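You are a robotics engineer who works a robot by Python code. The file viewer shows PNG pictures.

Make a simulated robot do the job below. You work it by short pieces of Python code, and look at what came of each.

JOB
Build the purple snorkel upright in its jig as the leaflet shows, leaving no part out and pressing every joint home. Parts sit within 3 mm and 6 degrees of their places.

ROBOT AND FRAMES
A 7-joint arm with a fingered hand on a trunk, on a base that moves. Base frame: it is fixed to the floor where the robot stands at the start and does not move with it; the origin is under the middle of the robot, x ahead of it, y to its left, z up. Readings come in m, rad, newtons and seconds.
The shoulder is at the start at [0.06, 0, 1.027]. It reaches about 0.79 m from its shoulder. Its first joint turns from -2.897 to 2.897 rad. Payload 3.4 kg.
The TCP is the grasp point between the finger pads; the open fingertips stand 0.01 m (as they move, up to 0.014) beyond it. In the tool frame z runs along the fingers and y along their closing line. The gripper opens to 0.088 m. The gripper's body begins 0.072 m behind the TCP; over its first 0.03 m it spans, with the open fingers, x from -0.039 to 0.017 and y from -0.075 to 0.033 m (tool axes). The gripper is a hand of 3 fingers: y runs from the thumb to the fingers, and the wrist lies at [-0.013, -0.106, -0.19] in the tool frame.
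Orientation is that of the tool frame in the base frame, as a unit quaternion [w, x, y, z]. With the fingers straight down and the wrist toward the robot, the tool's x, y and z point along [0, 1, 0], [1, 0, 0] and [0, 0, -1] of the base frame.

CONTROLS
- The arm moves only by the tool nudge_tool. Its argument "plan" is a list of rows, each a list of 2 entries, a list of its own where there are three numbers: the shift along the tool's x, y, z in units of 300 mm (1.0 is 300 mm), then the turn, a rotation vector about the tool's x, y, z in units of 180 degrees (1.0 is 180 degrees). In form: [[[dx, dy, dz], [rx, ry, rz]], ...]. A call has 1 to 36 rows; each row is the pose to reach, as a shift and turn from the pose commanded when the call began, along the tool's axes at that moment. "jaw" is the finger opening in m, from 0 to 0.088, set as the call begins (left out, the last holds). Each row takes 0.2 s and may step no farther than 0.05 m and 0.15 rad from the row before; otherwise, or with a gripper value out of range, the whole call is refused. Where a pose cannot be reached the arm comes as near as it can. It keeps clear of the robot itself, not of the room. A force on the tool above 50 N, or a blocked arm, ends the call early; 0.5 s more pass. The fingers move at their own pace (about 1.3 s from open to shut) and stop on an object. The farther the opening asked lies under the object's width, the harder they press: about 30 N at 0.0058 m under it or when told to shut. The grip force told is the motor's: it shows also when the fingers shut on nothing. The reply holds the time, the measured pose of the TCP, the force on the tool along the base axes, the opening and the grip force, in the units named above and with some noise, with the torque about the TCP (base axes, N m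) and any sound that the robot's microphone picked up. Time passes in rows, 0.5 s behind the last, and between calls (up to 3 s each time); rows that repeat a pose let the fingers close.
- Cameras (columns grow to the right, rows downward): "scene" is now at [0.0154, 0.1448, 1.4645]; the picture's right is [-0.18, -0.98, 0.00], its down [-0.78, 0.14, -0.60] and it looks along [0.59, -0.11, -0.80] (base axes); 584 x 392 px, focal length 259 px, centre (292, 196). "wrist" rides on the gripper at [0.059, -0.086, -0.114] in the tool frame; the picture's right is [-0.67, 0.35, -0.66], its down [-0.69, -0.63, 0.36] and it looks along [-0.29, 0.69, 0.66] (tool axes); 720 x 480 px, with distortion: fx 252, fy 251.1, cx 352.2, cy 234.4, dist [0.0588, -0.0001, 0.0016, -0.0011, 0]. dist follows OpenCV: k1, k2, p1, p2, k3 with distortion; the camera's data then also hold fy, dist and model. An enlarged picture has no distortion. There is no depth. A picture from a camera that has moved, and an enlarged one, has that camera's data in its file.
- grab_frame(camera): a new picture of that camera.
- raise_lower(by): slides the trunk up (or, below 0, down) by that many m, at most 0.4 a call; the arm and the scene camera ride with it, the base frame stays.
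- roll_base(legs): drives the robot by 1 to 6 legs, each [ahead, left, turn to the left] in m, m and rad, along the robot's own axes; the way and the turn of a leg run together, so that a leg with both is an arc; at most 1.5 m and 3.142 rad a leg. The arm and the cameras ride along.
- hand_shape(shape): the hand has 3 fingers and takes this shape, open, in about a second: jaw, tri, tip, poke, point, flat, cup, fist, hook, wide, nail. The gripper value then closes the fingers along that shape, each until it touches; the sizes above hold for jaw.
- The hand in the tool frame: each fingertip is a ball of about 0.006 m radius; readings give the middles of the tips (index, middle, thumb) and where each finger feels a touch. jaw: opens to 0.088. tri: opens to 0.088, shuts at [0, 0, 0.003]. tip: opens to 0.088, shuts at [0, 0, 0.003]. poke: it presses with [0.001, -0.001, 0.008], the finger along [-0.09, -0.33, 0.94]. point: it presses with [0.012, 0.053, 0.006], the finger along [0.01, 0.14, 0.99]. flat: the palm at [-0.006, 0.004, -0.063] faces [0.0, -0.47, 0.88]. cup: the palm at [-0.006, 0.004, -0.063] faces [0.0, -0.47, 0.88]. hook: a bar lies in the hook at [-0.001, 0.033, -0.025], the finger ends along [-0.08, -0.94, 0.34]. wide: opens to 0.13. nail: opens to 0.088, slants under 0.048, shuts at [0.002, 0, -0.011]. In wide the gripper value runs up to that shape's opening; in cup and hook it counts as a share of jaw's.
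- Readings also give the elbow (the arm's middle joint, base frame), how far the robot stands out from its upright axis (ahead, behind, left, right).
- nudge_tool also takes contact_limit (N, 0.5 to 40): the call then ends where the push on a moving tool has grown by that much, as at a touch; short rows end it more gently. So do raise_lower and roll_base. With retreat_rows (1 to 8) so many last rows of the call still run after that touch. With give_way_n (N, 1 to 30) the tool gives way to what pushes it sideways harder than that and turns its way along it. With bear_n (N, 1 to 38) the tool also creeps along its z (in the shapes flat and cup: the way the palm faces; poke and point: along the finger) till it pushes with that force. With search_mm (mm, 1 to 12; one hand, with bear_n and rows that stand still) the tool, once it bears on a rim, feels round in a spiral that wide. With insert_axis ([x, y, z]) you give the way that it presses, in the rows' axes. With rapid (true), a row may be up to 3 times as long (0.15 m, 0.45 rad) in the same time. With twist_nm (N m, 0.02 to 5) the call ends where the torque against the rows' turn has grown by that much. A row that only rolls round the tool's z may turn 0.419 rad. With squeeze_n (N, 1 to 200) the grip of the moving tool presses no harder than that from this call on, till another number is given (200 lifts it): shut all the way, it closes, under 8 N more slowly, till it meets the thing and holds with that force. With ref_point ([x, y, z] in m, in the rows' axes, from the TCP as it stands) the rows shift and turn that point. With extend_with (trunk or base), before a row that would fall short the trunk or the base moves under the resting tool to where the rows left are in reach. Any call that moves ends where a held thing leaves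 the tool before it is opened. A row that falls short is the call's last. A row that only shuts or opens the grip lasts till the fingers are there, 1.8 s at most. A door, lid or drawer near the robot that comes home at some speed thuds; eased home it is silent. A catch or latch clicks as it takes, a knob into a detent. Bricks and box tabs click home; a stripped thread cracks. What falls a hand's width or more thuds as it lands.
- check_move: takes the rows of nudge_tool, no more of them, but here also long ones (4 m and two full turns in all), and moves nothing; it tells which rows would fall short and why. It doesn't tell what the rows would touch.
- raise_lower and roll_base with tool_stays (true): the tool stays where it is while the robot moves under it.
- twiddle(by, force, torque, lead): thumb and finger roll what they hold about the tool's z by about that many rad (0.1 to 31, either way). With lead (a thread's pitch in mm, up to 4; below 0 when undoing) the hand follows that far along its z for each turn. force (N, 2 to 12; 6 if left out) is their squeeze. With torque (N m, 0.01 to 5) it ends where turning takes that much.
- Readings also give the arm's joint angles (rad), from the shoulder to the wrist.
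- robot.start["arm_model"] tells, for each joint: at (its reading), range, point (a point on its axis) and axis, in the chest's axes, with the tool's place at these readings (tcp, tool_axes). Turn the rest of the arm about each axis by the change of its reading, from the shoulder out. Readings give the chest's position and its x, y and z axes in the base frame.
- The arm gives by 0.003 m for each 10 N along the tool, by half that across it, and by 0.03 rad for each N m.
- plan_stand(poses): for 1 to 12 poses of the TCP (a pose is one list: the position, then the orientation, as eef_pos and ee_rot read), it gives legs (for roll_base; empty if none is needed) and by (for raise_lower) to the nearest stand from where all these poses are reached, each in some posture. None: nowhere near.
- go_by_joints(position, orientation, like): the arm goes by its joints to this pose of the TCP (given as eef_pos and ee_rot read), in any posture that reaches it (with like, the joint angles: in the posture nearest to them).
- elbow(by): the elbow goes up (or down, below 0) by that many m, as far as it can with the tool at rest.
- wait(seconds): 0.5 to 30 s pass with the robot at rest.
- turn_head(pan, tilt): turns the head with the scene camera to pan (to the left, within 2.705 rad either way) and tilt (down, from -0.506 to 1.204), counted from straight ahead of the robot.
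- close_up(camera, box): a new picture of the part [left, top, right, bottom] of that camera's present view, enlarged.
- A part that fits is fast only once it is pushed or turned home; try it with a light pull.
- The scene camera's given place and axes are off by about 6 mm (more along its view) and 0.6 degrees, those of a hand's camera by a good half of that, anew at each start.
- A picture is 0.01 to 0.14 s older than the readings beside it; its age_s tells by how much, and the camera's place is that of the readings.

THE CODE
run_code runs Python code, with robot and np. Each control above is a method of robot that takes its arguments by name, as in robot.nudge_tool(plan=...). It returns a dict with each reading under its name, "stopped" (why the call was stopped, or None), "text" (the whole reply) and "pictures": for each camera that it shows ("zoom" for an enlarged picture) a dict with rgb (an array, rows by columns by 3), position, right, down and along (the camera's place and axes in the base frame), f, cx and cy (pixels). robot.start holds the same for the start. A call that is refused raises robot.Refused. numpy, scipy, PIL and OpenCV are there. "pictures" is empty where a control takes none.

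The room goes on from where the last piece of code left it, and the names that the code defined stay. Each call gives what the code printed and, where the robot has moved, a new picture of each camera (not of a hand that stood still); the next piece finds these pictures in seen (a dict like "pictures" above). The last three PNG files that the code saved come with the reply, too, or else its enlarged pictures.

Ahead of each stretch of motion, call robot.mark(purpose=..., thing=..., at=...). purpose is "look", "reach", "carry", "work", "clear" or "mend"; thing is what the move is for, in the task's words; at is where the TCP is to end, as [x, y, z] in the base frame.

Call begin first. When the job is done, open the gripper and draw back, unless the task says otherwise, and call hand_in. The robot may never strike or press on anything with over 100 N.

Request:
begin()

```text
The code runs in /workdir/runs/start0.
t: 0.0
eef_pos: [0.3417, -0.1313, 1.0457]
ee_rot: [0.0, 0.707, 0.707, 0.0]
ft_force: [0.4, -0.1, 0.0]
moment: [0.02, -0.01, 0.0]
gripper_width: 0.0875
grasp_force: 0.0
shape: jaw
fingertips: [[0.0051, 0.0484, 0.0017], [-0.0093, 0.0502, 0.0034], [-0.0003, -0.0504, 0.0008]]
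joint angles: [0.265, -0.478, -0.316, 2.26, 0.274, 0.806, -0.724]
elbow: [-0.0294, 0.0127, 1.2729]
trunk travel left (down, up): [-0.5, 0.09]
robot x, y, heading: [0.0015, -0.0015, -0.002]
stands out: [0.406, 0.245, 0.238, 0.236]
chest position: [-0.0004, 0.0003, 1.0261]
chest axes: [[1.0, 0.0, 0.0008], [0.0, 1.0, -0.0004], [-0.0008, 0.0004, 1.0]]
head pan, tilt: [-0.178, 0.923]
at 0 s; pictures: scene, wrist
```

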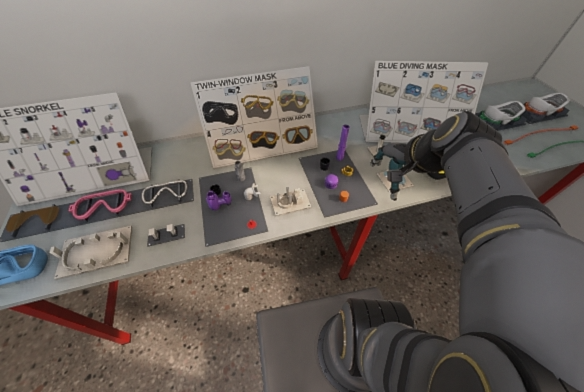

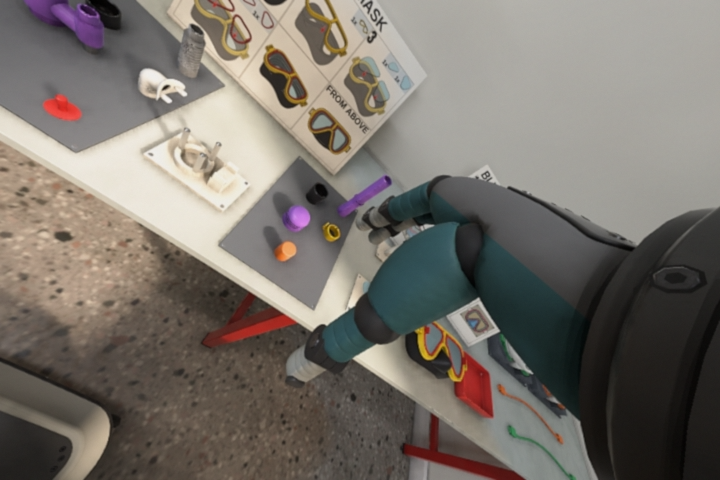

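```python
from PIL import Image
import cv2, json
def save(p,name):
    Image.fromarray(np.asarray(p['rgb']).astype(np.uint8)).save(name)
print(robot.start.keys())
print({k:v for k,v in robot.start['pictures']['scene'].items() if k!='rgb'})
print({k:v for k,v in robot.start['pictures']['wrist'].items() if k!='rgb'})
print(robot.start['arm_model'])
r=robot.close_up(camera='scene',box=[0,85,160,215]); save(r['pictures']['zoom'],'a.png'); print(r['text'])
r=robot.close_up(camera='scene',box=[190,145,320,250]); save(r['pictures']['zoom'],'b.png')
r=robot.close_up(camera='scene',box=[265,115,395,225]); save(r['pictures']['zoom'],'c.png')
print({k:v for k,v in r['pictures']['zoom'].items() if k!='rgb'}, r['pictures']['zoom']['rgb'].shape)
```

```text
dict_keys(['stopped', 'text', 't', 'eef_pos', 'ee_rot', 'ft_force', 'moment', 'gripper_width', 'grasp_force', 'shape', 'fingertips', 'joint angles', 'elbow', 'trunk travel left (down, up)', 'robot x, y, heading', 'stands out', 'chest position', 'chest axes', 'head pan, tilt', 'pictures', 'arm_model'])
{'position': array([0.0154, 0.1448, 1.4645]), 'right': array([-1.767e-01, -9.843e-01,  2.000e-04]), 'down': array([-0.7843,  0.1407, -0.6042]), 'along': array([ 0.5947, -0.107 , -0.7968]), 'f': 259.3, 'cx': 292.0, 'cy': 196.0, 'age_s': 0.052}
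{'position': array([ 0.2541, -0.0708,  1.1589]), 'right': array([ 0.3475, -0.6683,  0.6578]), 'down': array([-0.6293, -0.6863, -0.3647]), 'along': array([ 0.6951, -0.2872, -0.659 ]), 'f': 252.0, 'cx': 352.2, 'cy': 234.4, 'fy': 251.1, 'dist': array([ 0.0588, -0.0001,  0.0016, -0.0011,  0.    ]), 'model': 'radial', 'age_s': 0.022}
{'at': [0.26494, -0.47857, -0.31678, 2.26055, 0.27437, 0.80669, -0.72518], 'range': [[-2.86234, 2.86234], [-1.46608, 2.05949], [-2.56563, 2.56563], [0.03491, 2.56563], [-2.86234, 2.86234], [-2.00713, 2.00713], [-3.00197, 3.00197]], 'point': [[0.0607, -0.0003, -0.1532], [0.0608, -0.0004, 0.0003], [0.0262, 0.009, 0.0697], [-0.0296, 0.013, 0.2465], [0.0589, -0.0428, 0.2568], [0.238, -0.1439, 0.2086], [0.2801, -0.1439, 0.1527]], 'axis': [[-0.0008, 0.0004, -1.0], [0.2618, 0.9651, 0.0002], [-0.4437, 0.1202, 0.8881], [0.5157, 0.8447, 0.1433], [0.8477, -0.4789, -0.2281], [0.53, 0.7483, 0.399], [0.6013, 0.0002, -0.7991]], 'slides': [False, False, False, False, False, False, False], 'tcp': [0.3437, -0.1312, 0.0188], 'tool_axes': [[0.0001, 1.0, 0.0003], [1.0, -0.0001, -0.0007], [-0.0007, 0.0003, -1.0]]}
3.02 times; it has an f, cx and cy of its own
{'position': array([0.0154, 0.1448, 1.4645]), 'right': array([-1.767e-01, -9.843e-01,  2.000e-04]), 'down': array([-0.7843,  0.1407, -0.6042]), 'along': array([ 0.5947, -0.107 , -0.7968]), 'f': 924.1, 'cx': 156.6, 'cy': 288.7, 'age_s': 0.052} (392, 584, 3)
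at 0 s; pictures: a.png, b.png, c.png
```

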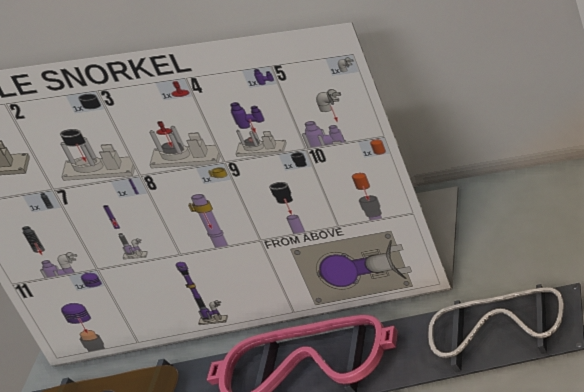

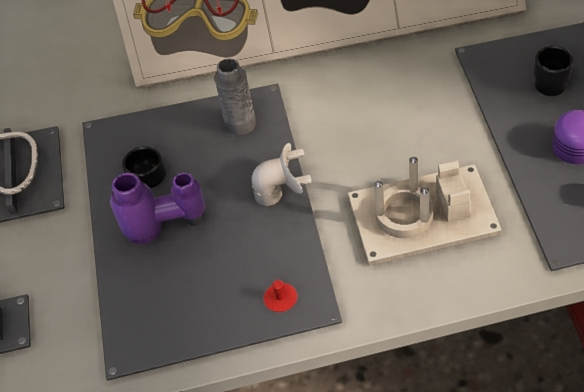

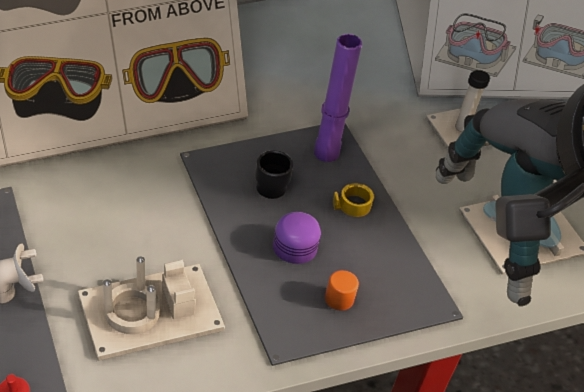

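```python
robot.mark(purpose="look",thing="purple snorkel leaflet",at=[0.3417,-0.1313,1.0457])
r=robot.turn_head(pan=0.62,tilt=0.75); print(r['text'])
p=robot.grab_frame(camera='scene')['pictures']['scene']; print({k:v for k,v in p.items() if k!='rgb'})
```

```text
t: 1.5
eef_pos: [0.3419, -0.131, 1.0457]
ee_rot: [0.001, 0.707, 0.707, -0.001]
ft_force: [-0.2, -0.7, -1.1]
moment: [-0.01, -0.02, 0.04]
gripper_width: 0.0875
grasp_force: 0.1
shape: jaw
fingertips: [[0.0051, 0.0484, 0.0017], [-0.0093, 0.0502, 0.0034], [-0.0003, -0.0504, 0.0008]]
joint angles: [0.265, -0.48, -0.316, 2.262, 0.274, 0.805, -0.724]
elbow: [-0.0294, 0.0127, 1.2729]
trunk travel left (down, up): [-0.5, 0.09]
robot x, y, heading: [0.0015, -0.0015, -0.002]
stands out: [0.406, 0.245, 0.275, 0.236]
chest position: [-0.0004, 0.0003, 1.0261]
chest axes: [[1.0, 0.0, 0.0008], [0.0, 1.0, -0.0004], [-0.0008, 0.0004, 1.0]]
head pan, tilt: [0.62, 0.75]
{'position': array([0.0098, 0.2091, 1.4787]), 'right': array([ 5.803e-01, -8.144e-01,  8.000e-04]), 'down': array([-0.5546, -0.3959, -0.7319]), 'along': array([ 0.5964,  0.4243, -0.6814]), 'f': 259.3, 'cx': 292.0, 'cy': 196.0, 'age_s': 0.054}
at 2 s; pictures: scene, wrist
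```

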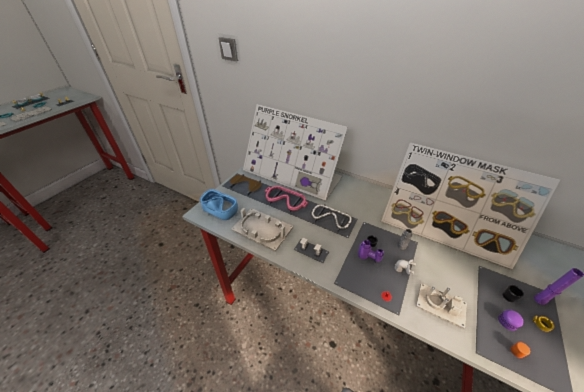

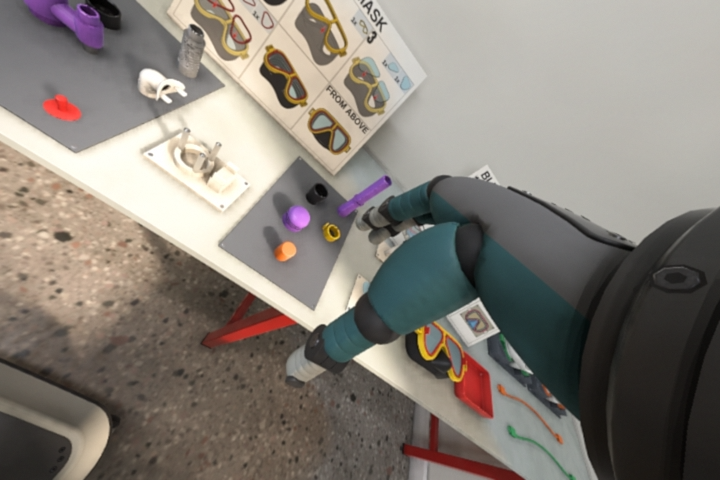

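```python
def zoom(cam,box,name=None,scale=1):
    p=robot.close_up(camera=cam,box=[int(b) for b in box])['pictures']['zoom']
    if name:
        im=Image.fromarray(np.asarray(p['rgb']).astype(np.uint8))
        if scale!=1: im=im.resize((int(im.width*scale),int(im.height*scale)),Image.LANCZOS)
        im.save(name)
    return p
zoom('scene',[230,98,365,205],'a.png',2)
zoom('scene',[238,102,318,156],'b.png',2)
zoom('scene',[280,115,360,169],'c.png',2)
```

```text
at 2 s; pictures: a.png, b.png, c.png
```

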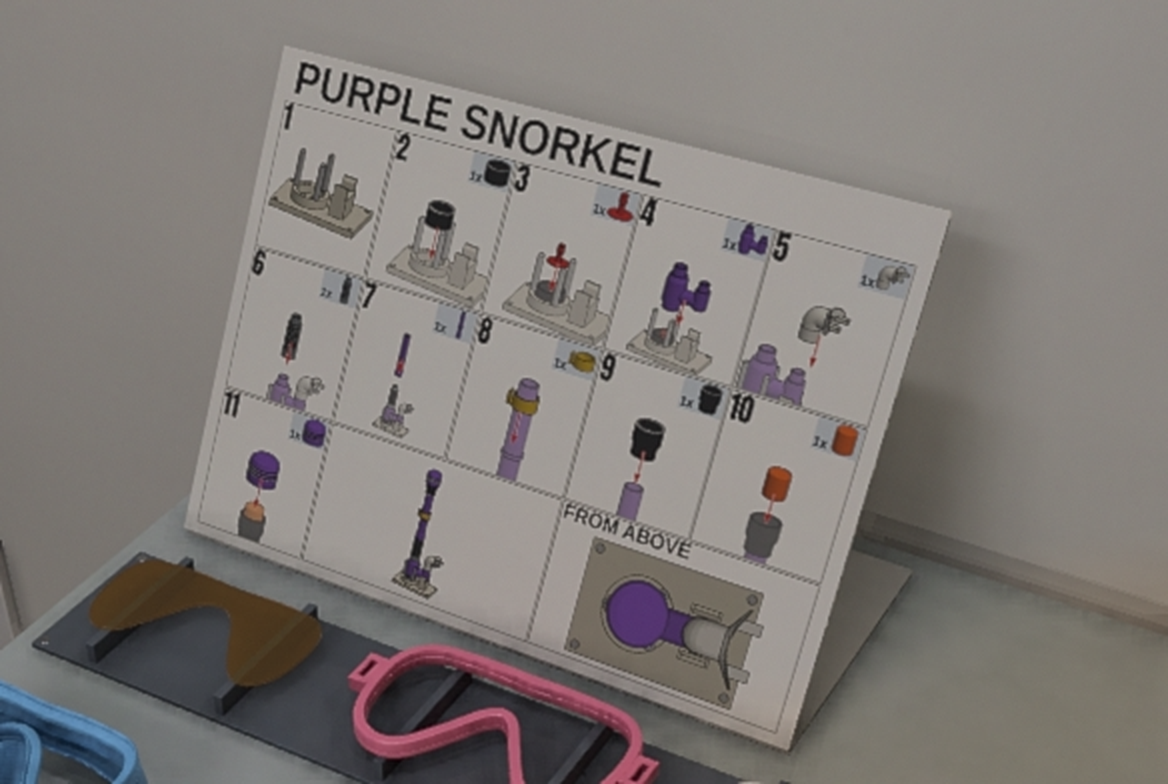

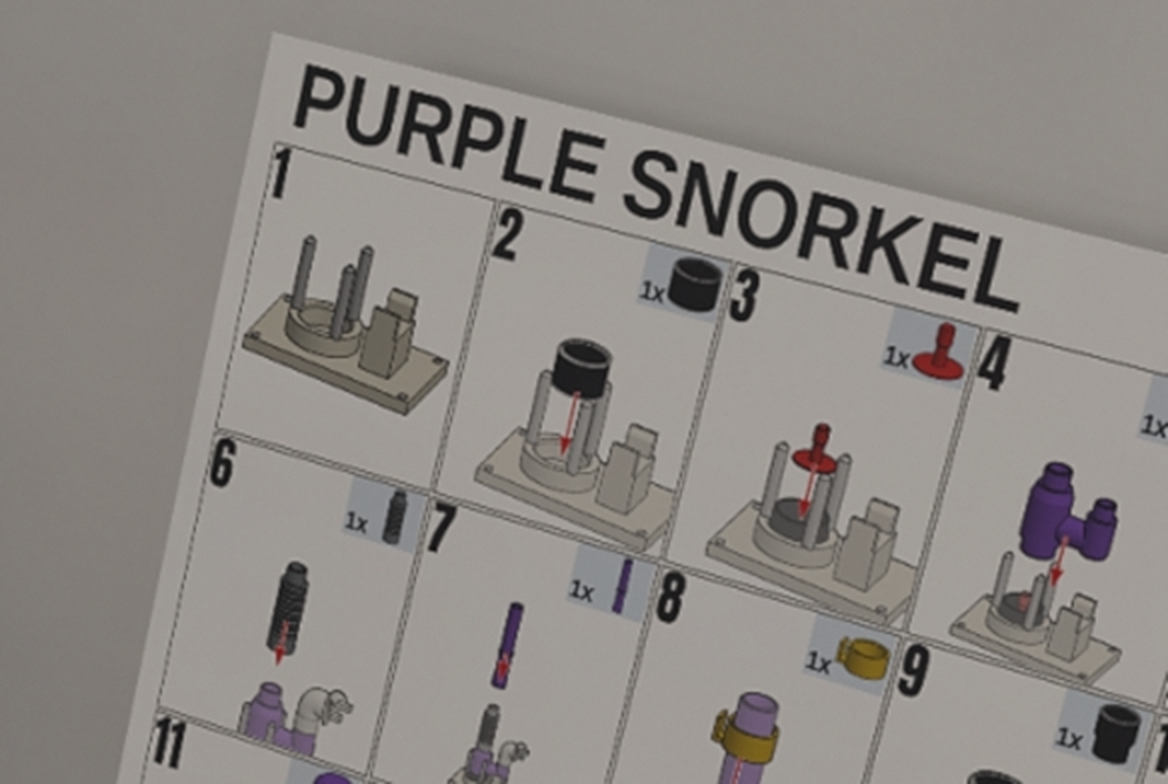

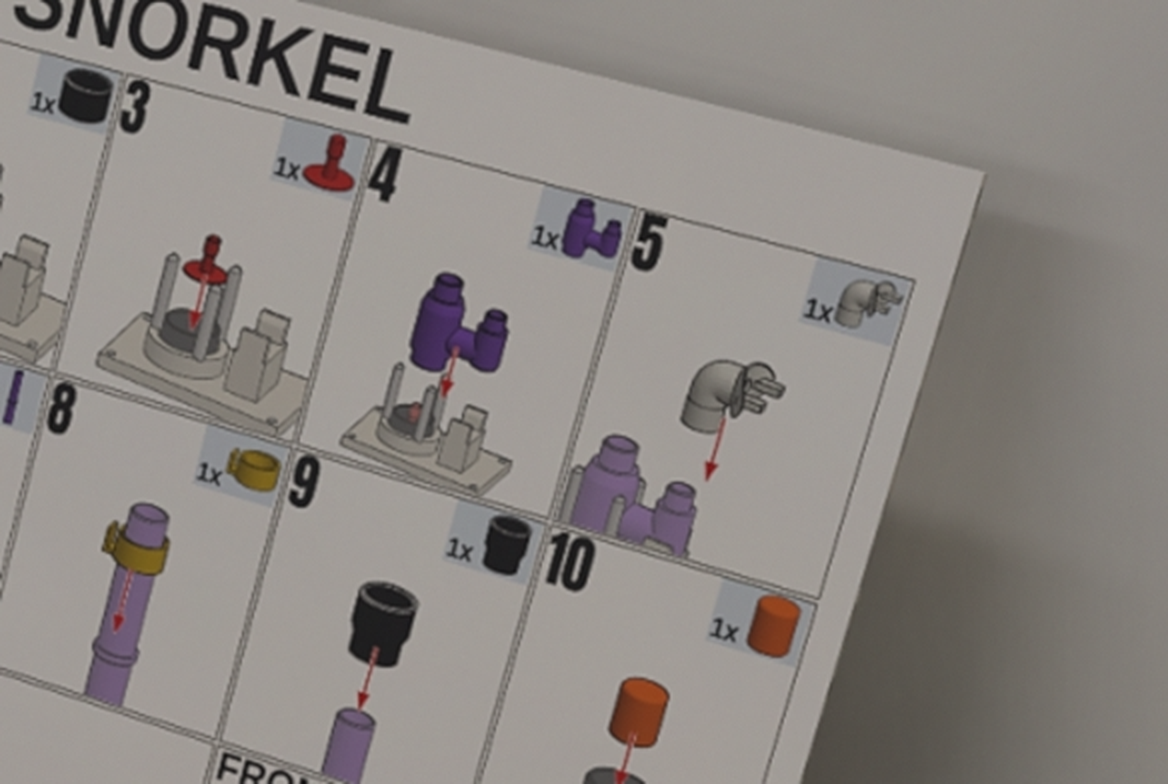

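```python
zoom('scene',[245,140,310,184],'a.png',2)
zoom('scene',[280,158,345,202],'b.png',2)
zoom('scene',[262,140,327,184],'c.png',2)
```

```text
at 2 s; pictures: a.png, b.png, c.png
```

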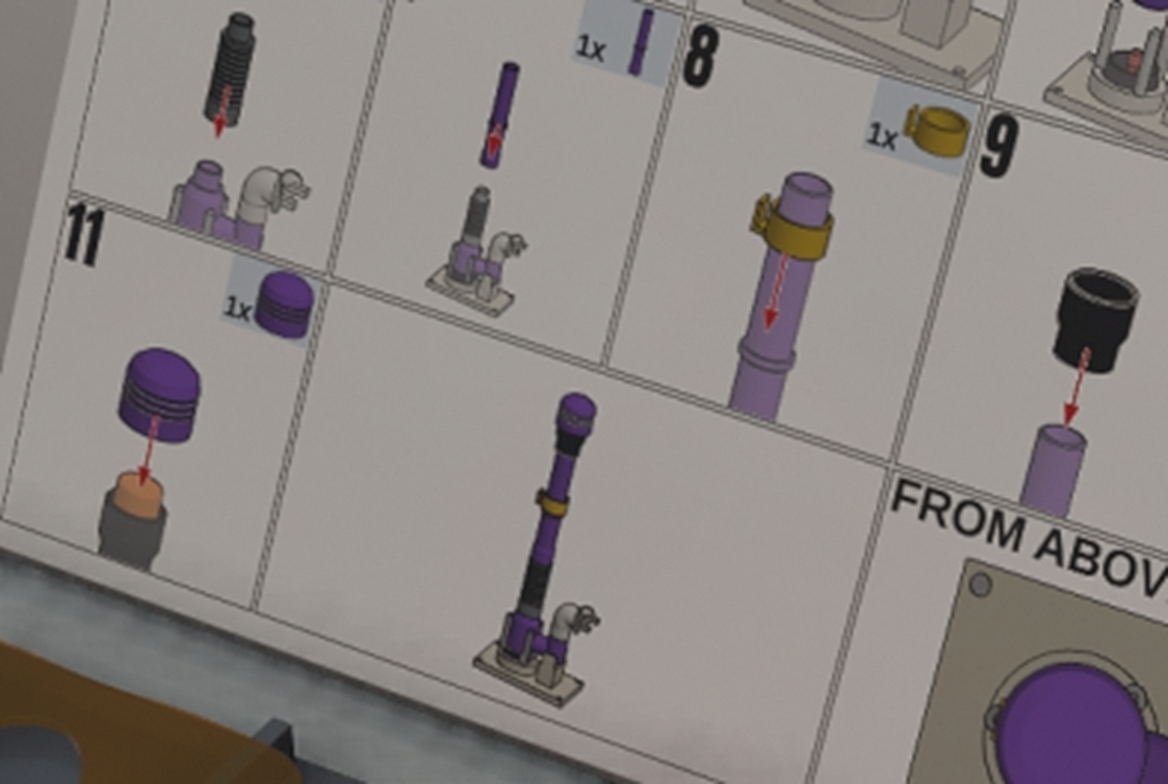

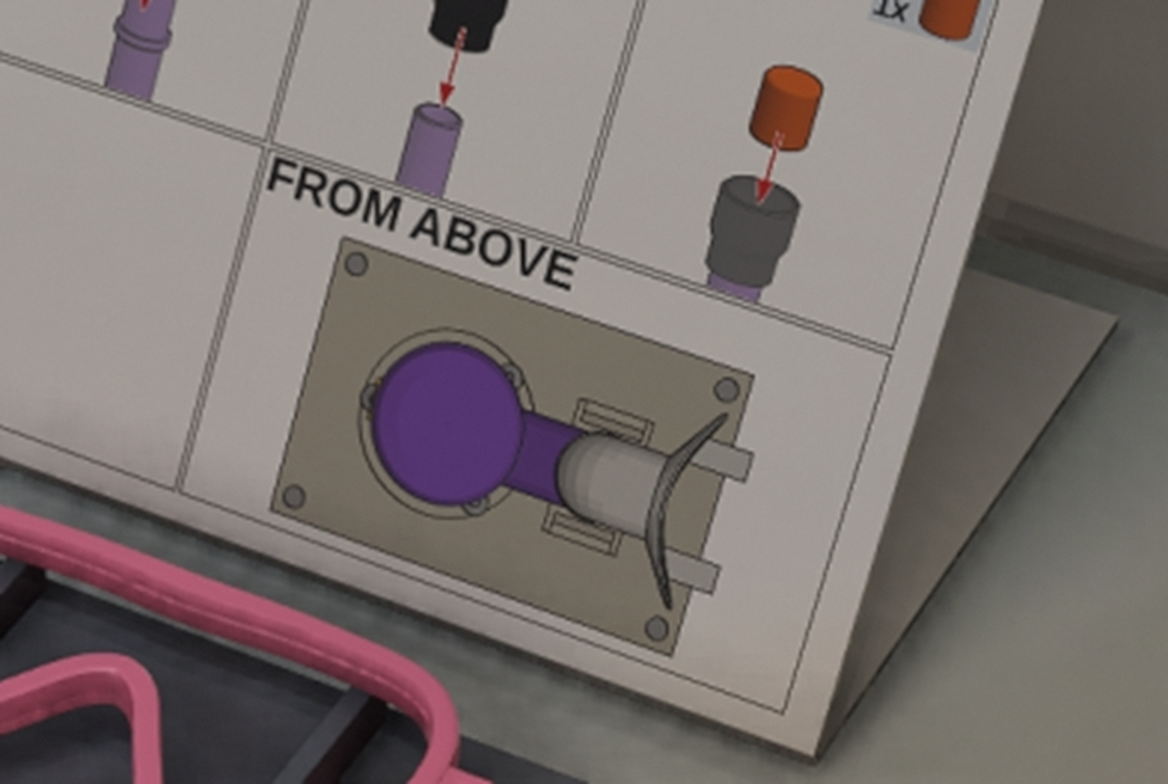

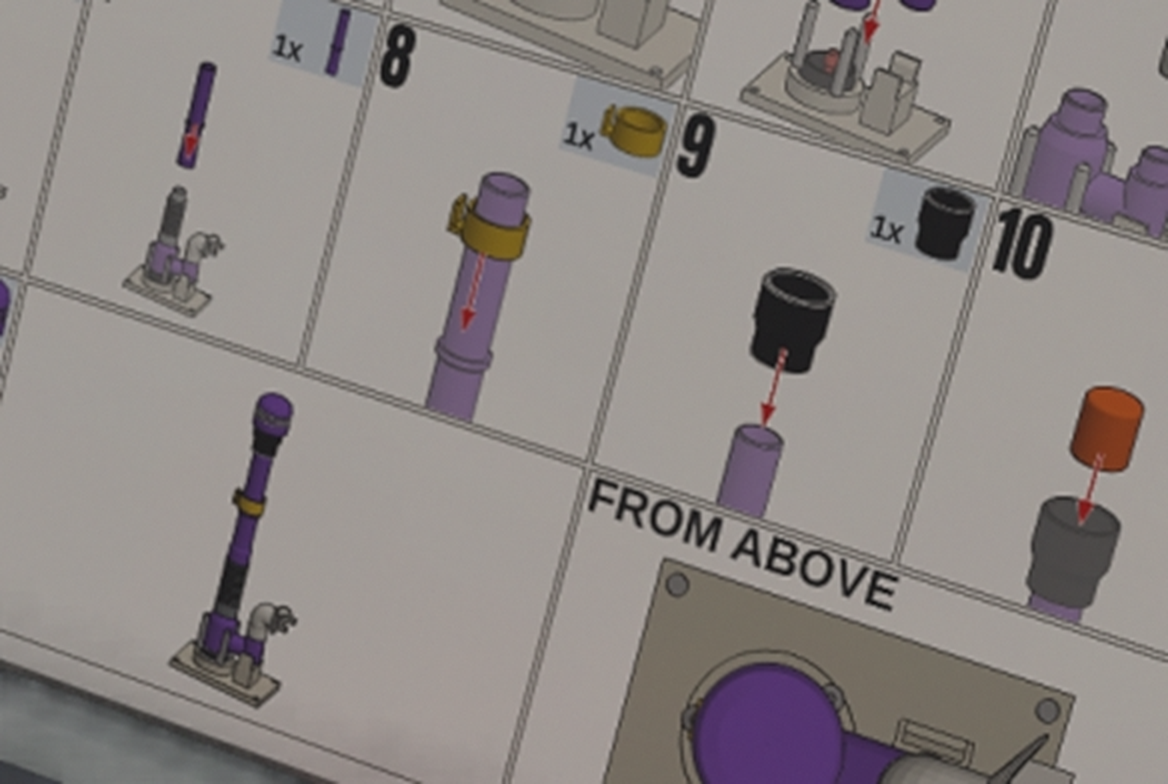

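```python
V={}
V['s1_left']=zoom('scene',[345,222,442,287],'a.png',2)
V['s1_jig']=zoom('scene',[385,265,482,330],'b.png',2)
V['s1_right']=zoom('scene',[470,260,584,370],'c.png',2)
```

```text
at 2 s; pictures: a.png, b.png, c.png
```

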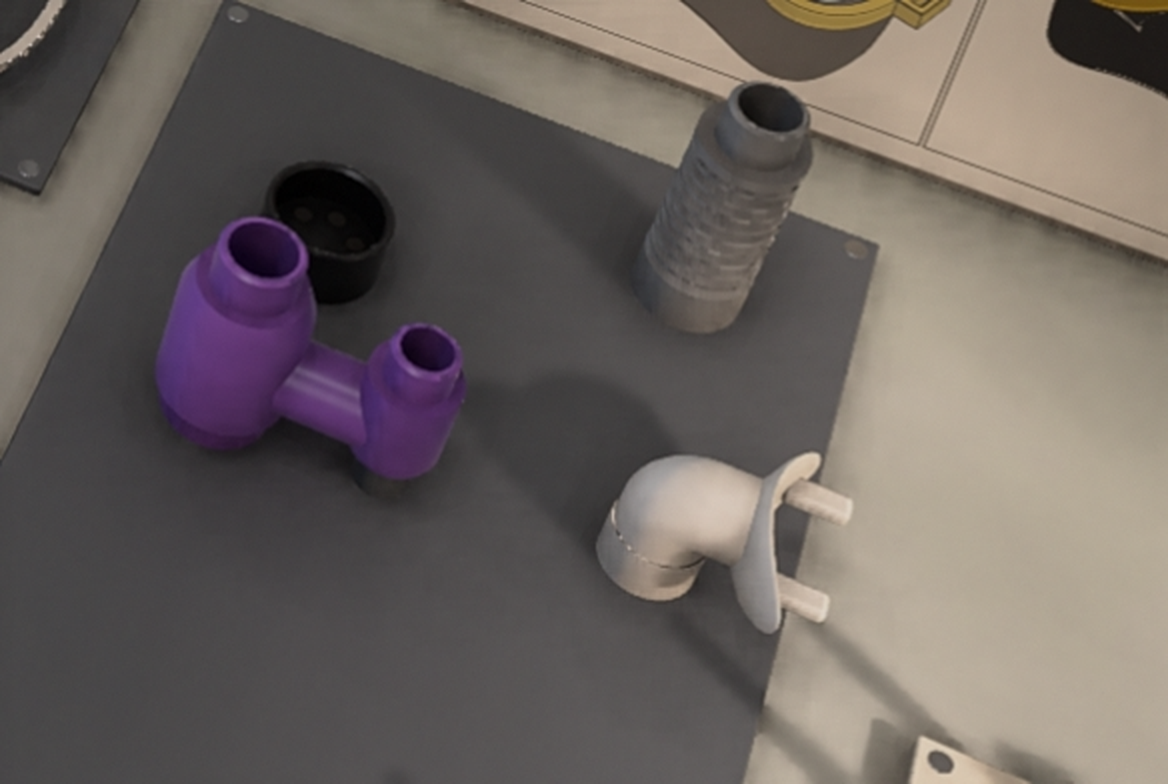

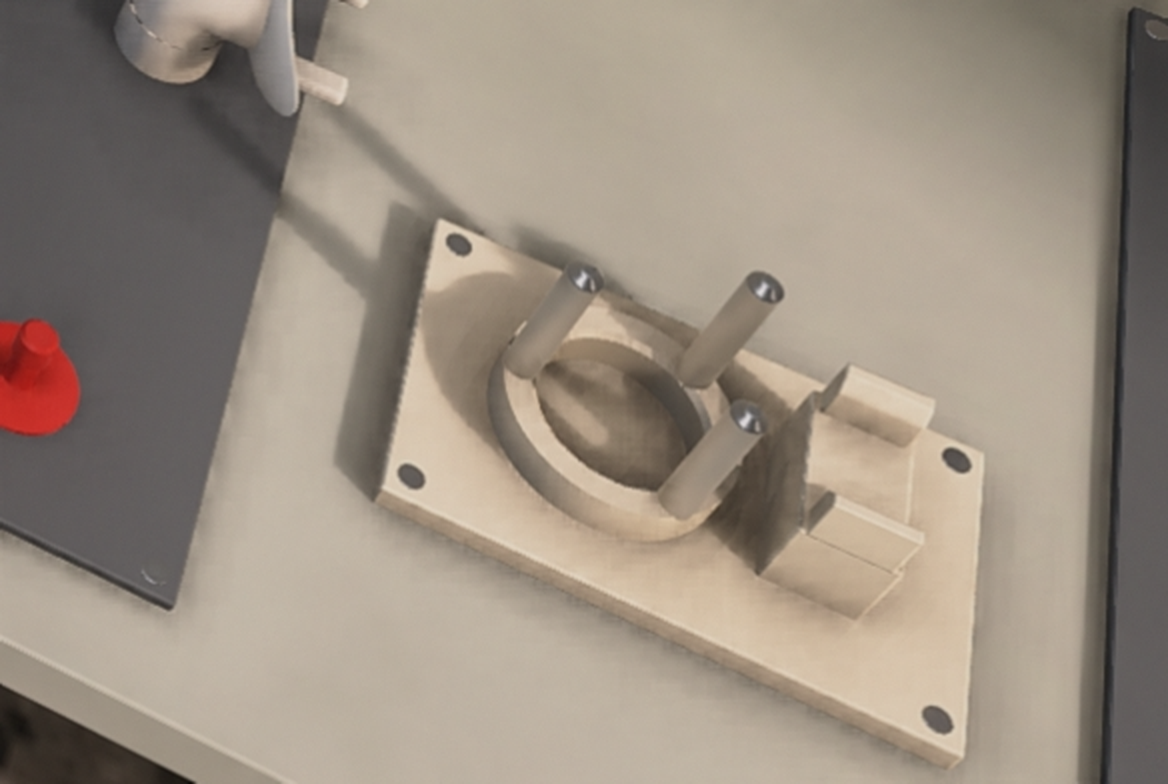

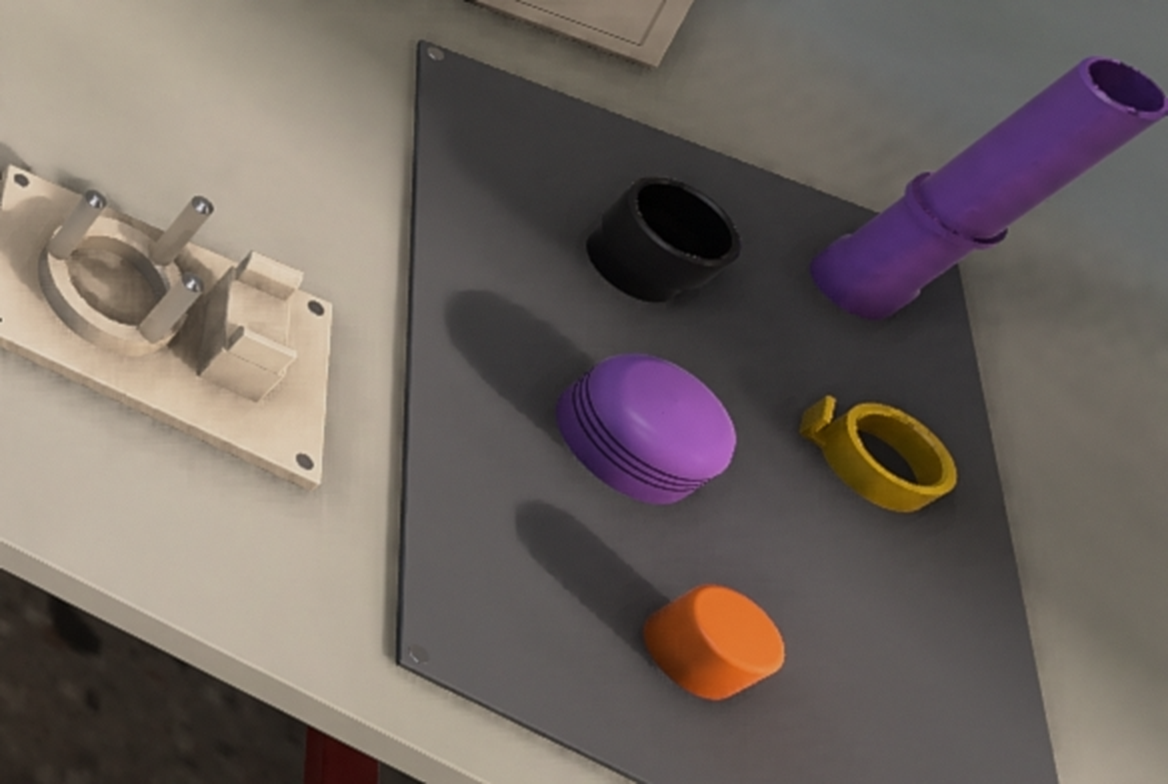

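```python
def info(p): return {k:(np.round(v,4).tolist() if isinstance(v,np.ndarray) else v) for k,v in p.items() if k!='rgb'}
V['w0_jig']=zoom('wrist',[130,115,265,215],'a.png',1.5); print(info(V['w0_jig']),V['w0_jig']['rgb'].shape)
V['w0_left']=zoom('wrist',[0,0,230,155],'b.png',1.5); print(info(V['w0_left']))
V['w0_right']=zoom('wrist',[210,150,410,315],'c.png',1.5); print(info(V['w0_right']))
V['s1_full']=robot.grab_frame(camera='scene')['pictures']['scene']
V['s0_full']=robot.start['pictures']['scene']
V['w0_full']=robot.grab_frame(camera='wrist')['pictures']['wrist']
for k in V: print(k,info(V[k]))
```

```text
{'position': [0.2541, -0.0705, 1.1588], 'right': [0.347, -0.668, 0.6584], 'down': [-0.629, -0.6864, -0.3649], 'along': [0.6957, -0.2874, -0.6584], 'f': 1229.4, 'cx': 1087.3, 'cy': 574.3, 'age_s': 0.024} (482, 720, 3)
{'position': [0.2541, -0.0705, 1.1588], 'right': [0.347, -0.668, 0.6584], 'down': [-0.629, -0.6864, -0.3649], 'along': [0.6957, -0.2874, -0.6584], 'f': 809.6, 'cx': 1058.5, 'cy': 716.4, 'age_s': 0.024}
{'position': [0.2541, -0.0705, 1.1588], 'right': [0.347, -0.668, 0.6584], 'down': [-0.629, -0.6864, -0.3649], 'along': [0.6957, -0.2874, -0.6584], 'f': 739.5, 'cx': 480.0, 'cy': 246.8, 'age_s': 0.024}
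s1_left {'position': [0.0098, 0.2091, 1.4787], 'right': [0.5803, -0.8144, 0.0008], 'down': [-0.5546, -0.3959, -0.7319], 'along': [0.5964, 0.4243, -0.6814], 'f': 1561.2, 'cx': -319.1, 'cy': -156.2, 'age_s': 0.054}
s1_jig {'position': [0.0098, 0.2091, 1.4787], 'right': [0.5803, -0.8144, 0.0008], 'down': [-0.5546, -0.3959, -0.7319], 'along': [0.5964, 0.4243, -0.6814], 'f': 1561.2, 'cx': -559.9, 'cy': -415.1, 'age_s': 0.054}
s1_right {'position': [0.0098, 0.2091, 1.4787], 'right': [0.5803, -0.8144, 0.0008], 'down': [-0.5546, -0.3959, -0.7319], 'along': [0.5964, 0.4243, -0.6814], 'f': 924.1, 'cx': -456.6, 'cy': -228.1, 'age_s': 0.054}
w0_jig {'position': [0.2541, -0.0705, 1.1588], 'right': [0.347, -0.668, 0.6584], 'down': [-0.629, -0.6864, -0.3649], 'along': [0.6957, -0.2874, -0.6584], 'f': 1229.4, 'cx': 1087.3, 'cy': 574.3, 'age_s': 0.024}
w0_left {'position': [0.2541, -0.0705, 1.1588], 'right': [0.347, -0.668, 0.6584], 'down': [-0.629, -0.6864, -0.3649], 'along': [0.6957, -0.2874, -0.6584], 'f': 809.6, 'cx': 1058.5, 'cy': 716.4, 'age_s': 0.024}
w0_right {'position': [0.2541, -0.0705, 1.1588], 'right': [0.347, -0.668, 0.6584], 'down': [-0.629, -0.6864, -0.3649], 'along': [0.6957, -0.2874, -0.6584], 'f': 739.5, 'cx': 480.0, 'cy': 246.8, 'age_s': 0.024}
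s1_full {'position': [0.0098, 0.2091, 1.4787], 'right': [0.5803, -0.8144, 0.0008], 'down': [-0.5546, -0.3959, -0.7319], 'along': [0.5964, 0.4243, -0.6814], 'f': 259.3, 'cx': 292.0, 'cy': 196.0, 'age_s': 0.054}
s0_full {'position': [0.0154, 0.1448, 1.4645], 'right': [-0.1767, -0.9843, 0.0002], 'down': [-0.7843, 0.1407, -0.6042], 'along': [0.5947, -0.107, -0.7968], 'f': 259.3, 'cx': 292.0, 'cy': 196.0, 'age_s': 0.052}
w0_full {'position': [0.2541, -0.0705, 1.1588], 'right': [0.347, -0.668, 0.6584], 'down': [-0.629, -0.6864, -0.3649], 'along': [0.6957, -0.2874, -0.6584], 'f': 252.0, 'cx': 352.2, 'cy': 234.4, 'fy': 251.1, 'dist': [0.0588, -0.0001, 0.0016, -0.0011, 0.0], 'model': 'radial', 'age_s': 0.024}
at 2 s; pictures: a.png, b.png, c.png
```

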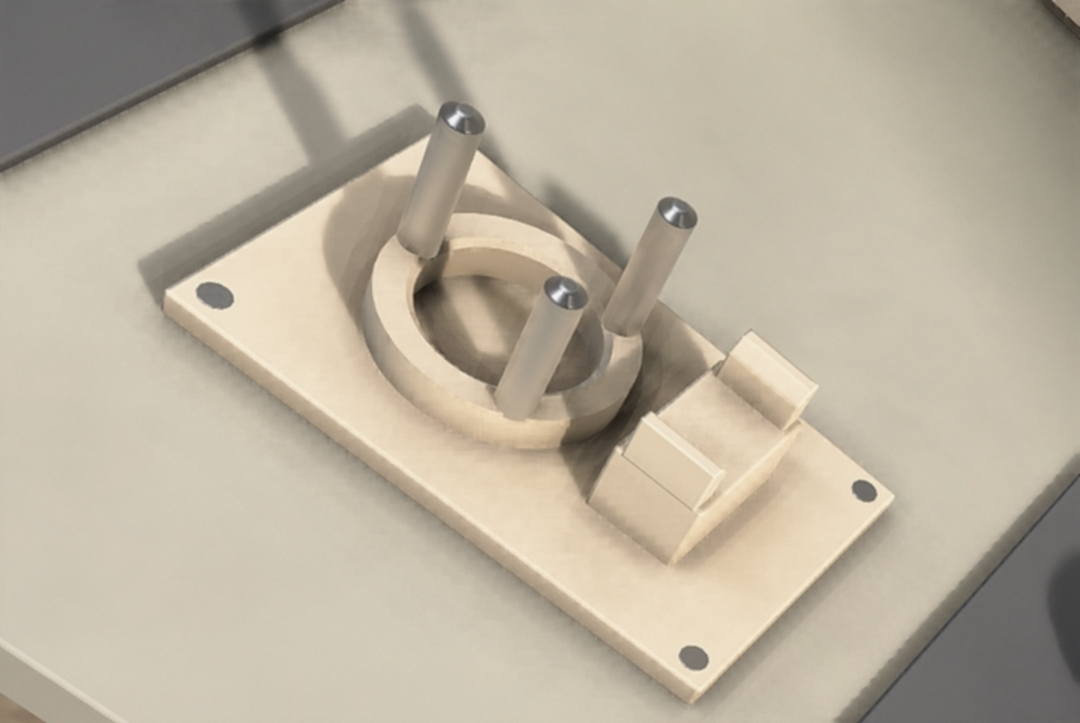

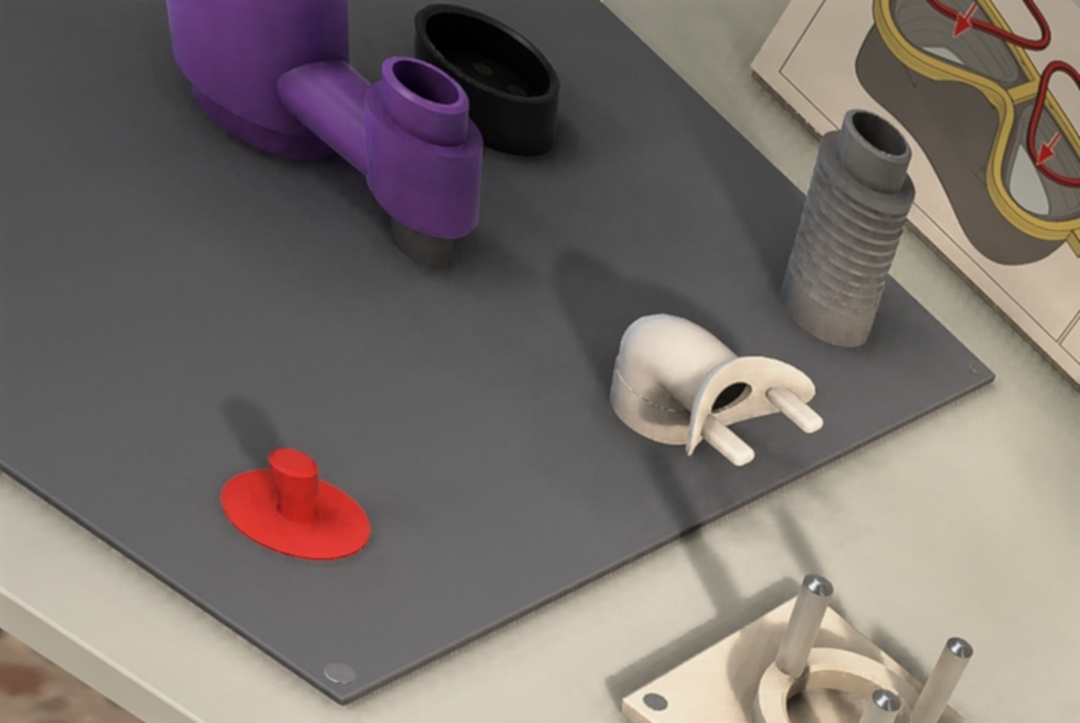

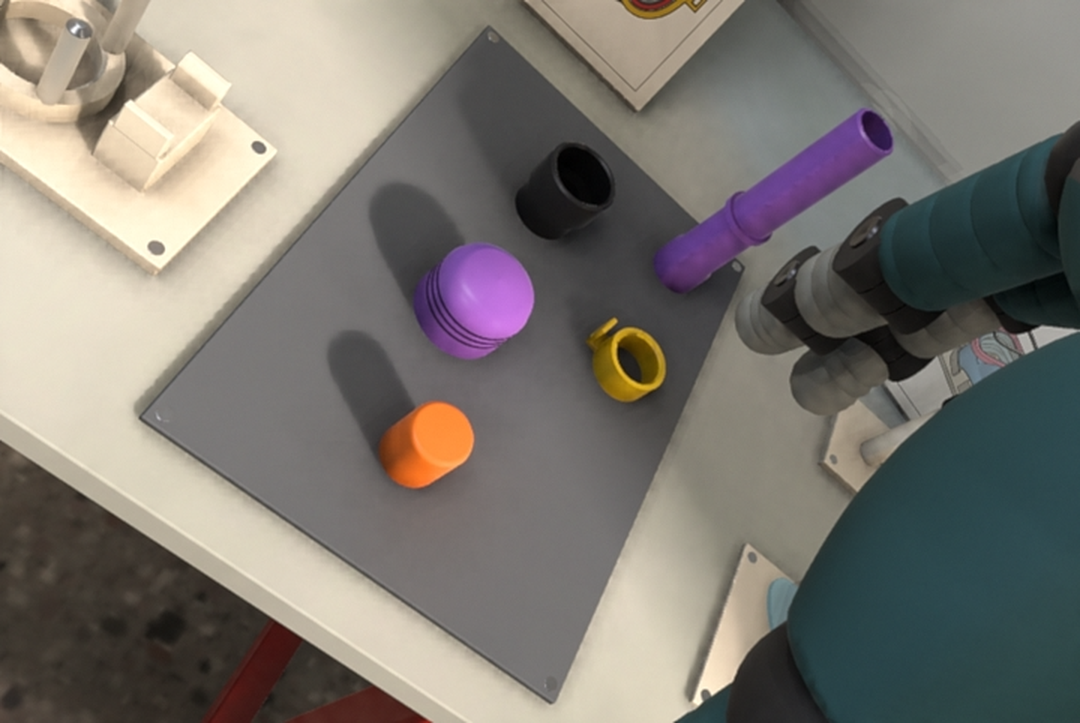

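```python
from scipy.spatial.transform import Rotation as Rot
from scipy.optimize import least_squares
np.set_printoptions(precision=4,suppress=True,linewidth=160)
def axes(p):
    R=np.array([p['right'],p['down'],p['along']],float).T
    u,s,vt=np.linalg.svd(R); return u@vt
def ray(p,u,v):
    if 'dist' in p:
        K=np.array([[p['f'],0,p['cx']],[0,p['fy'],p['cy']],[0,0,1.]])
        x,y=cv2.undistortPoints(np.array([[[u,v]]],float),K,np.array(p['dist'],float))[0,0]
    else: x,y=(u-p['cx'])/p['f'],(v-p['cy'])/p['f']
    d=axes(p)@np.array([x,y,1.]); return np.array(p['position'],float),d/np.linalg.norm(d)
def proj(p,X):
    X=np.atleast_2d(X); c=(X-np.array(p['position']))@axes(p)
    x=c[:,0]/c[:,2]; y=c[:,1]/c[:,2]
    if 'dist' in p:
        k1,k2,p1,p2,k3=p['dist']; r2=x*x+y*y; k=1+k1*r2+k2*r2*r2
        x,y=x*k+2*p1*x*y+p2*(r2+2*x*x), y*k+p1*(r2+2*y*y)+2*p2*x*y
        return np.c_[x*p['f']+p['cx'],y*p['fy']+p['cy']]
    return np.c_[x*p['f']+p['cx'],y*p['f']+p['cy']]
def tri(rays):
    A=np.zeros((3,3));b=np.zeros(3)
    for o,d in rays:
        M=np.eye(3)-np.outer(d,d);A+=M;b+=M@o
    X=np.linalg.solve(A,b)
    return X,[np.linalg.norm(np.cross(X-o,d)) for o,d in rays]
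def onz(p,u,v,z):
    o,d=ray(p,u,v); return o+d*(z-o[2])/d[2]
obs={
'jsNL':[('s1_jig',411/2,476/2),('w0_jig',215/1.5,295/1.5)],
'jsFR':[('s1_jig',957/2,460/2),('w0_jig',864/1.5,490/1.5)],
'jsNR':[('s1_jig',937/2,719/2),('w0_jig',693/1.5,657/1.5)],
'pinL':[('s1_jig',583/2,277/2),('w0_jig',461/1.5,117/1.5)],
'pinF':[('s1_jig',765/2,288/2),('w0_jig',677/1.5,212/1.5)],
'pinN':[('s1_jig',747/2,418/2),('w0_jig',566/1.5,292/1.5)],
'mlNR':[('s1_jig',153/2,574/2),('w0_left',340/1.5,673/1.5)],
'mlFR':[('s1_left',856/2,248/2),('w0_left',977/1.5,371/1.5)],
'mrFL':[('s1_right',434/2,52/2),('w0_right',493/1.5,37/1.5)],
'mrNL':[('s1_right',418/2,654/2),('w0_right',165/1.5,414/1.5)],
'flextop':[('s1_left',770/2,107/2),('w0_left',878/1.5,136/1.5)],
'smalltop':[('s1_left',428/2,348/2),('w0_left',425/1.5,83/1.5)],
'cuptop':[('s1_left',329/2,209/2),('w0_left',487/1.5,52/1.5)],
'valvetop':[('s1_jig',38/2,337/2),('w0_left',293/1.5,463/1.5)],
'tubetop':[('s1_right',1126/2,87/2),('w0_right',876/1.5,131/1.5)],
'toptop':[('s1_right',687/2,222/2),('w0_right',585/1.5,175/1.5)],
'ringtop':[('s1_right',902/2,450/2),('w0_right',638/1.5,358/1.5)],
'floattop':[('s1_right',737/2,632/2),('w0_right',443/1.5,432/1.5)],
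}
for k,o in obs.items():
    X,e=tri([ray(V[n],u,v) for n,u,v in o]); print(k,X,np.round(e,4))
```

```text
jsNL [0.5005 0.1035 0.7371] [0.0027 0.0027]
jsFR [ 0.5894 -0.0062  0.7282] [0.0037 0.0037]
jsNR [ 0.5179 -0.0128  0.7282] [0.002 0.002]
pinL [0.5371 0.0917 0.7925] [0.0037 0.0037]
pinF [0.5607 0.0557 0.7908] [0.0041 0.0041]
pinN [0.5244 0.0524 0.7901] [0.0034 0.0034]
mlNR [0.4419 0.1464 0.7358] [0.0026 0.0026]
mlFR [0.7319 0.1739 0.7306] [0.0065 0.0065]
mrFL [ 0.762  -0.0332  0.7232] [0.0073 0.0073]
mrNL [ 0.4717 -0.062   0.7195] [0.0003 0.0003]
flextop [0.6825 0.2109 0.8182] [0.0062 0.0062]
smalltop [0.5676 0.2599 0.7976] [0.0047 0.0047]
cuptop [0.6293 0.3038 0.7598] [0.006 0.006]
valvetop [0.469  0.19   0.7589] [0.0031 0.0031]
tubetop [ 0.7238 -0.1891  0.8912] [0.0094 0.0094]
toptop [ 0.6959 -0.1179  0.7604] [0.0068 0.0068]
ringtop [ 0.673  -0.2127  0.7161] [0.0056 0.0056]
floattop [ 0.5408 -0.1506  0.7336] [0.0023 0.0023]
at 2 s; pictures: none, as the robot has not moved
```

```python
import time
VIEWS={}
CAL={'scene':np.zeros(6),'wrist':np.zeros(6)}
SIZE={'scene':(584,392),'wrist':(720,480)}
class View:
    def __init__(s,name,cam):
        s.name=name; s.cam=cam
        r=robot.grab_frame(camera=cam); s.full=r['pictures'][cam]; s.tiles=[]
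        s.p0=np.array(s.full['position'],float); s.R0=axes(s.full); s.adj=np.zeros(6)
        VIEWS[name]=s
    def pose(s,cal=None,adj=None):
        c=(CAL[s.cam] if cal is None else cal)+(s.adj if adj is None else adj)
        return s.p0+s.R0@c[:3], s.R0@Rot.from_rotvec(c[3:]).as_matrix()
    def n2full(s,n):
        return proj(s.full,s.p0+np.c_[n,np.ones(len(n))]@s.R0.T)
    def norm(s,X,cal=None,adj=None):
        p,R=s.pose(cal,adj); c=(np.atleast_2d(X)-p)@R; return c[:,:2]/c[:,2:]
    def ray(s,n):
        p,R=s.pose(); d=R@np.array([n[0],n[1],1.]); return p,d/np.linalg.norm(d)
    def tile(s,u,v,z=6):
        W,H=SIZE[s.cam]; w,h=W/z,H/z
        l=int(np.clip(round(u-w/2),0,W-np.ceil(w))); t=int(np.clip(round(v-h/2),0,H-np.ceil(h)))
        box=[l,t,l+int(np.ceil(w)),t+int(h)]
        if any(b['box']==box for b in s.tiles): return
        p=dict(robot.close_up(camera=s.cam,box=box)['pictures']['zoom']); p['box']=box; p['rgb']=np.asarray(p['rgb']).astype(np.uint8); s.tiles.append(p)
    def cover(s,box,z=6):
        W,H=SIZE[s.cam]; w,h=W/z*0.92,H/z*0.92
        l,t,r,b=max(box[0],0),max(box[1],0),min(box[2],W),min(box[3],H)
        if r<=l or b<=t: return
        nx=int(np.ceil((r-l)/w)); ny=int(np.ceil((b-t)/h))
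        for i in range(nx):
            for j in range(ny): s.tile(l+(i+.5)*(r-l)/nx,t+(j+.5)*(b-t)/ny,z)
    def at(s,X,z=6):
        for x in np.atleast_2d(X):
            p,R=s.pose()
            if (x-p)@R[:,2]<0.02: continue
            n=s.norm(x)
            if np.abs(n).max()>1.6: continue
            u,v=s.n2full(n)[0]; W,H=SIZE[s.cam]
            if 0<=u<W and 0<=v<H: s.tile(u,v,z)
t0=time.time()
s1=View('s1','scene'); s1.cover([200,95,584,392]); print(len(s1.tiles),time.time()-t0)
w0=View('w0','wrist'); w0.cover([0,0,480,400]); print(len(w0.tiles),time.time()-t0)
for t in s1.tiles[:3]+w0.tiles[:8]: print(t['box'],t['f'],t['cx'],t['cy'],t['rgb'].shape,t['position'],t['along'])
print(w0.full['position'],w0.full['along'])
```

```text
25 19.22749662399292
30 51.236883878707886
[190, 92, 288, 157] 1545.3 607.8 622.1 (392, 584, 3) [0.0098 0.2091 1.4787] [ 0.5964  0.4243 -0.6814]
[190, 151, 288, 216] 1545.3 607.8 270.5 (392, 584, 3) [0.0098 0.2091 1.4787] [ 0.5964  0.4243 -0.6814]
[190, 211, 288, 276] 1545.3 607.8 -87.1 (392, 584, 3) [0.0098 0.2091 1.4787] [ 0.5964  0.4243 -0.6814]
[0, 0, 120, 80] 1570.9 2012.1 1355.3 (482, 720, 3) [ 0.2541 -0.0705  1.1588] [ 0.6957 -0.2874 -0.6584]
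[0, 60, 120, 140] 1563.0 2022.7 1018.9 (482, 720, 3) [ 0.2541 -0.0705  1.1588] [ 0.6957 -0.2874 -0.6584]
[0, 127, 120, 207] 1580.5 2054.2 642.8 (482, 720, 3) [ 0.2541 -0.0705  1.1588] [ 0.6957 -0.2874 -0.6584]
[0, 193, 120, 273] 1586.9 2065.6 251.3 (482, 720, 3) [ 0.2541 -0.0705  1.1588] [ 0.6957 -0.2874 -0.6584]
[0, 260, 120, 340] 1575.6 2047.4 -142.7 (482, 720, 3) [ 0.2541 -0.0705  1.1588] [ 0.6957 -0.2874 -0.6584]
[0, 327, 120, 407] 1564.6 2021.2 -519.1 (482, 720, 3) [ 0.2541 -0.0705  1.1588] [ 0.6957 -0.2874 -0.6584]
[84, 0, 204, 80] 1566.2 1565.7 1379.3 (482, 720, 3) [ 0.2541 -0.0705  1.1588] [ 0.6957 -0.2874 -0.6584]
[84, 60, 204, 140] 1542.9 1562.8 1028.3 (482, 720, 3) [ 0.2541 -0.0705  1.1588] [ 0.6957 -0.2874 -0.6584]
[ 0.2541 -0.0705  1.1588] [ 0.6957 -0.2874 -0.6584]
at 2 s; pictures: 076_zoom.png, 077_zoom.png, 078_zoom.png
```

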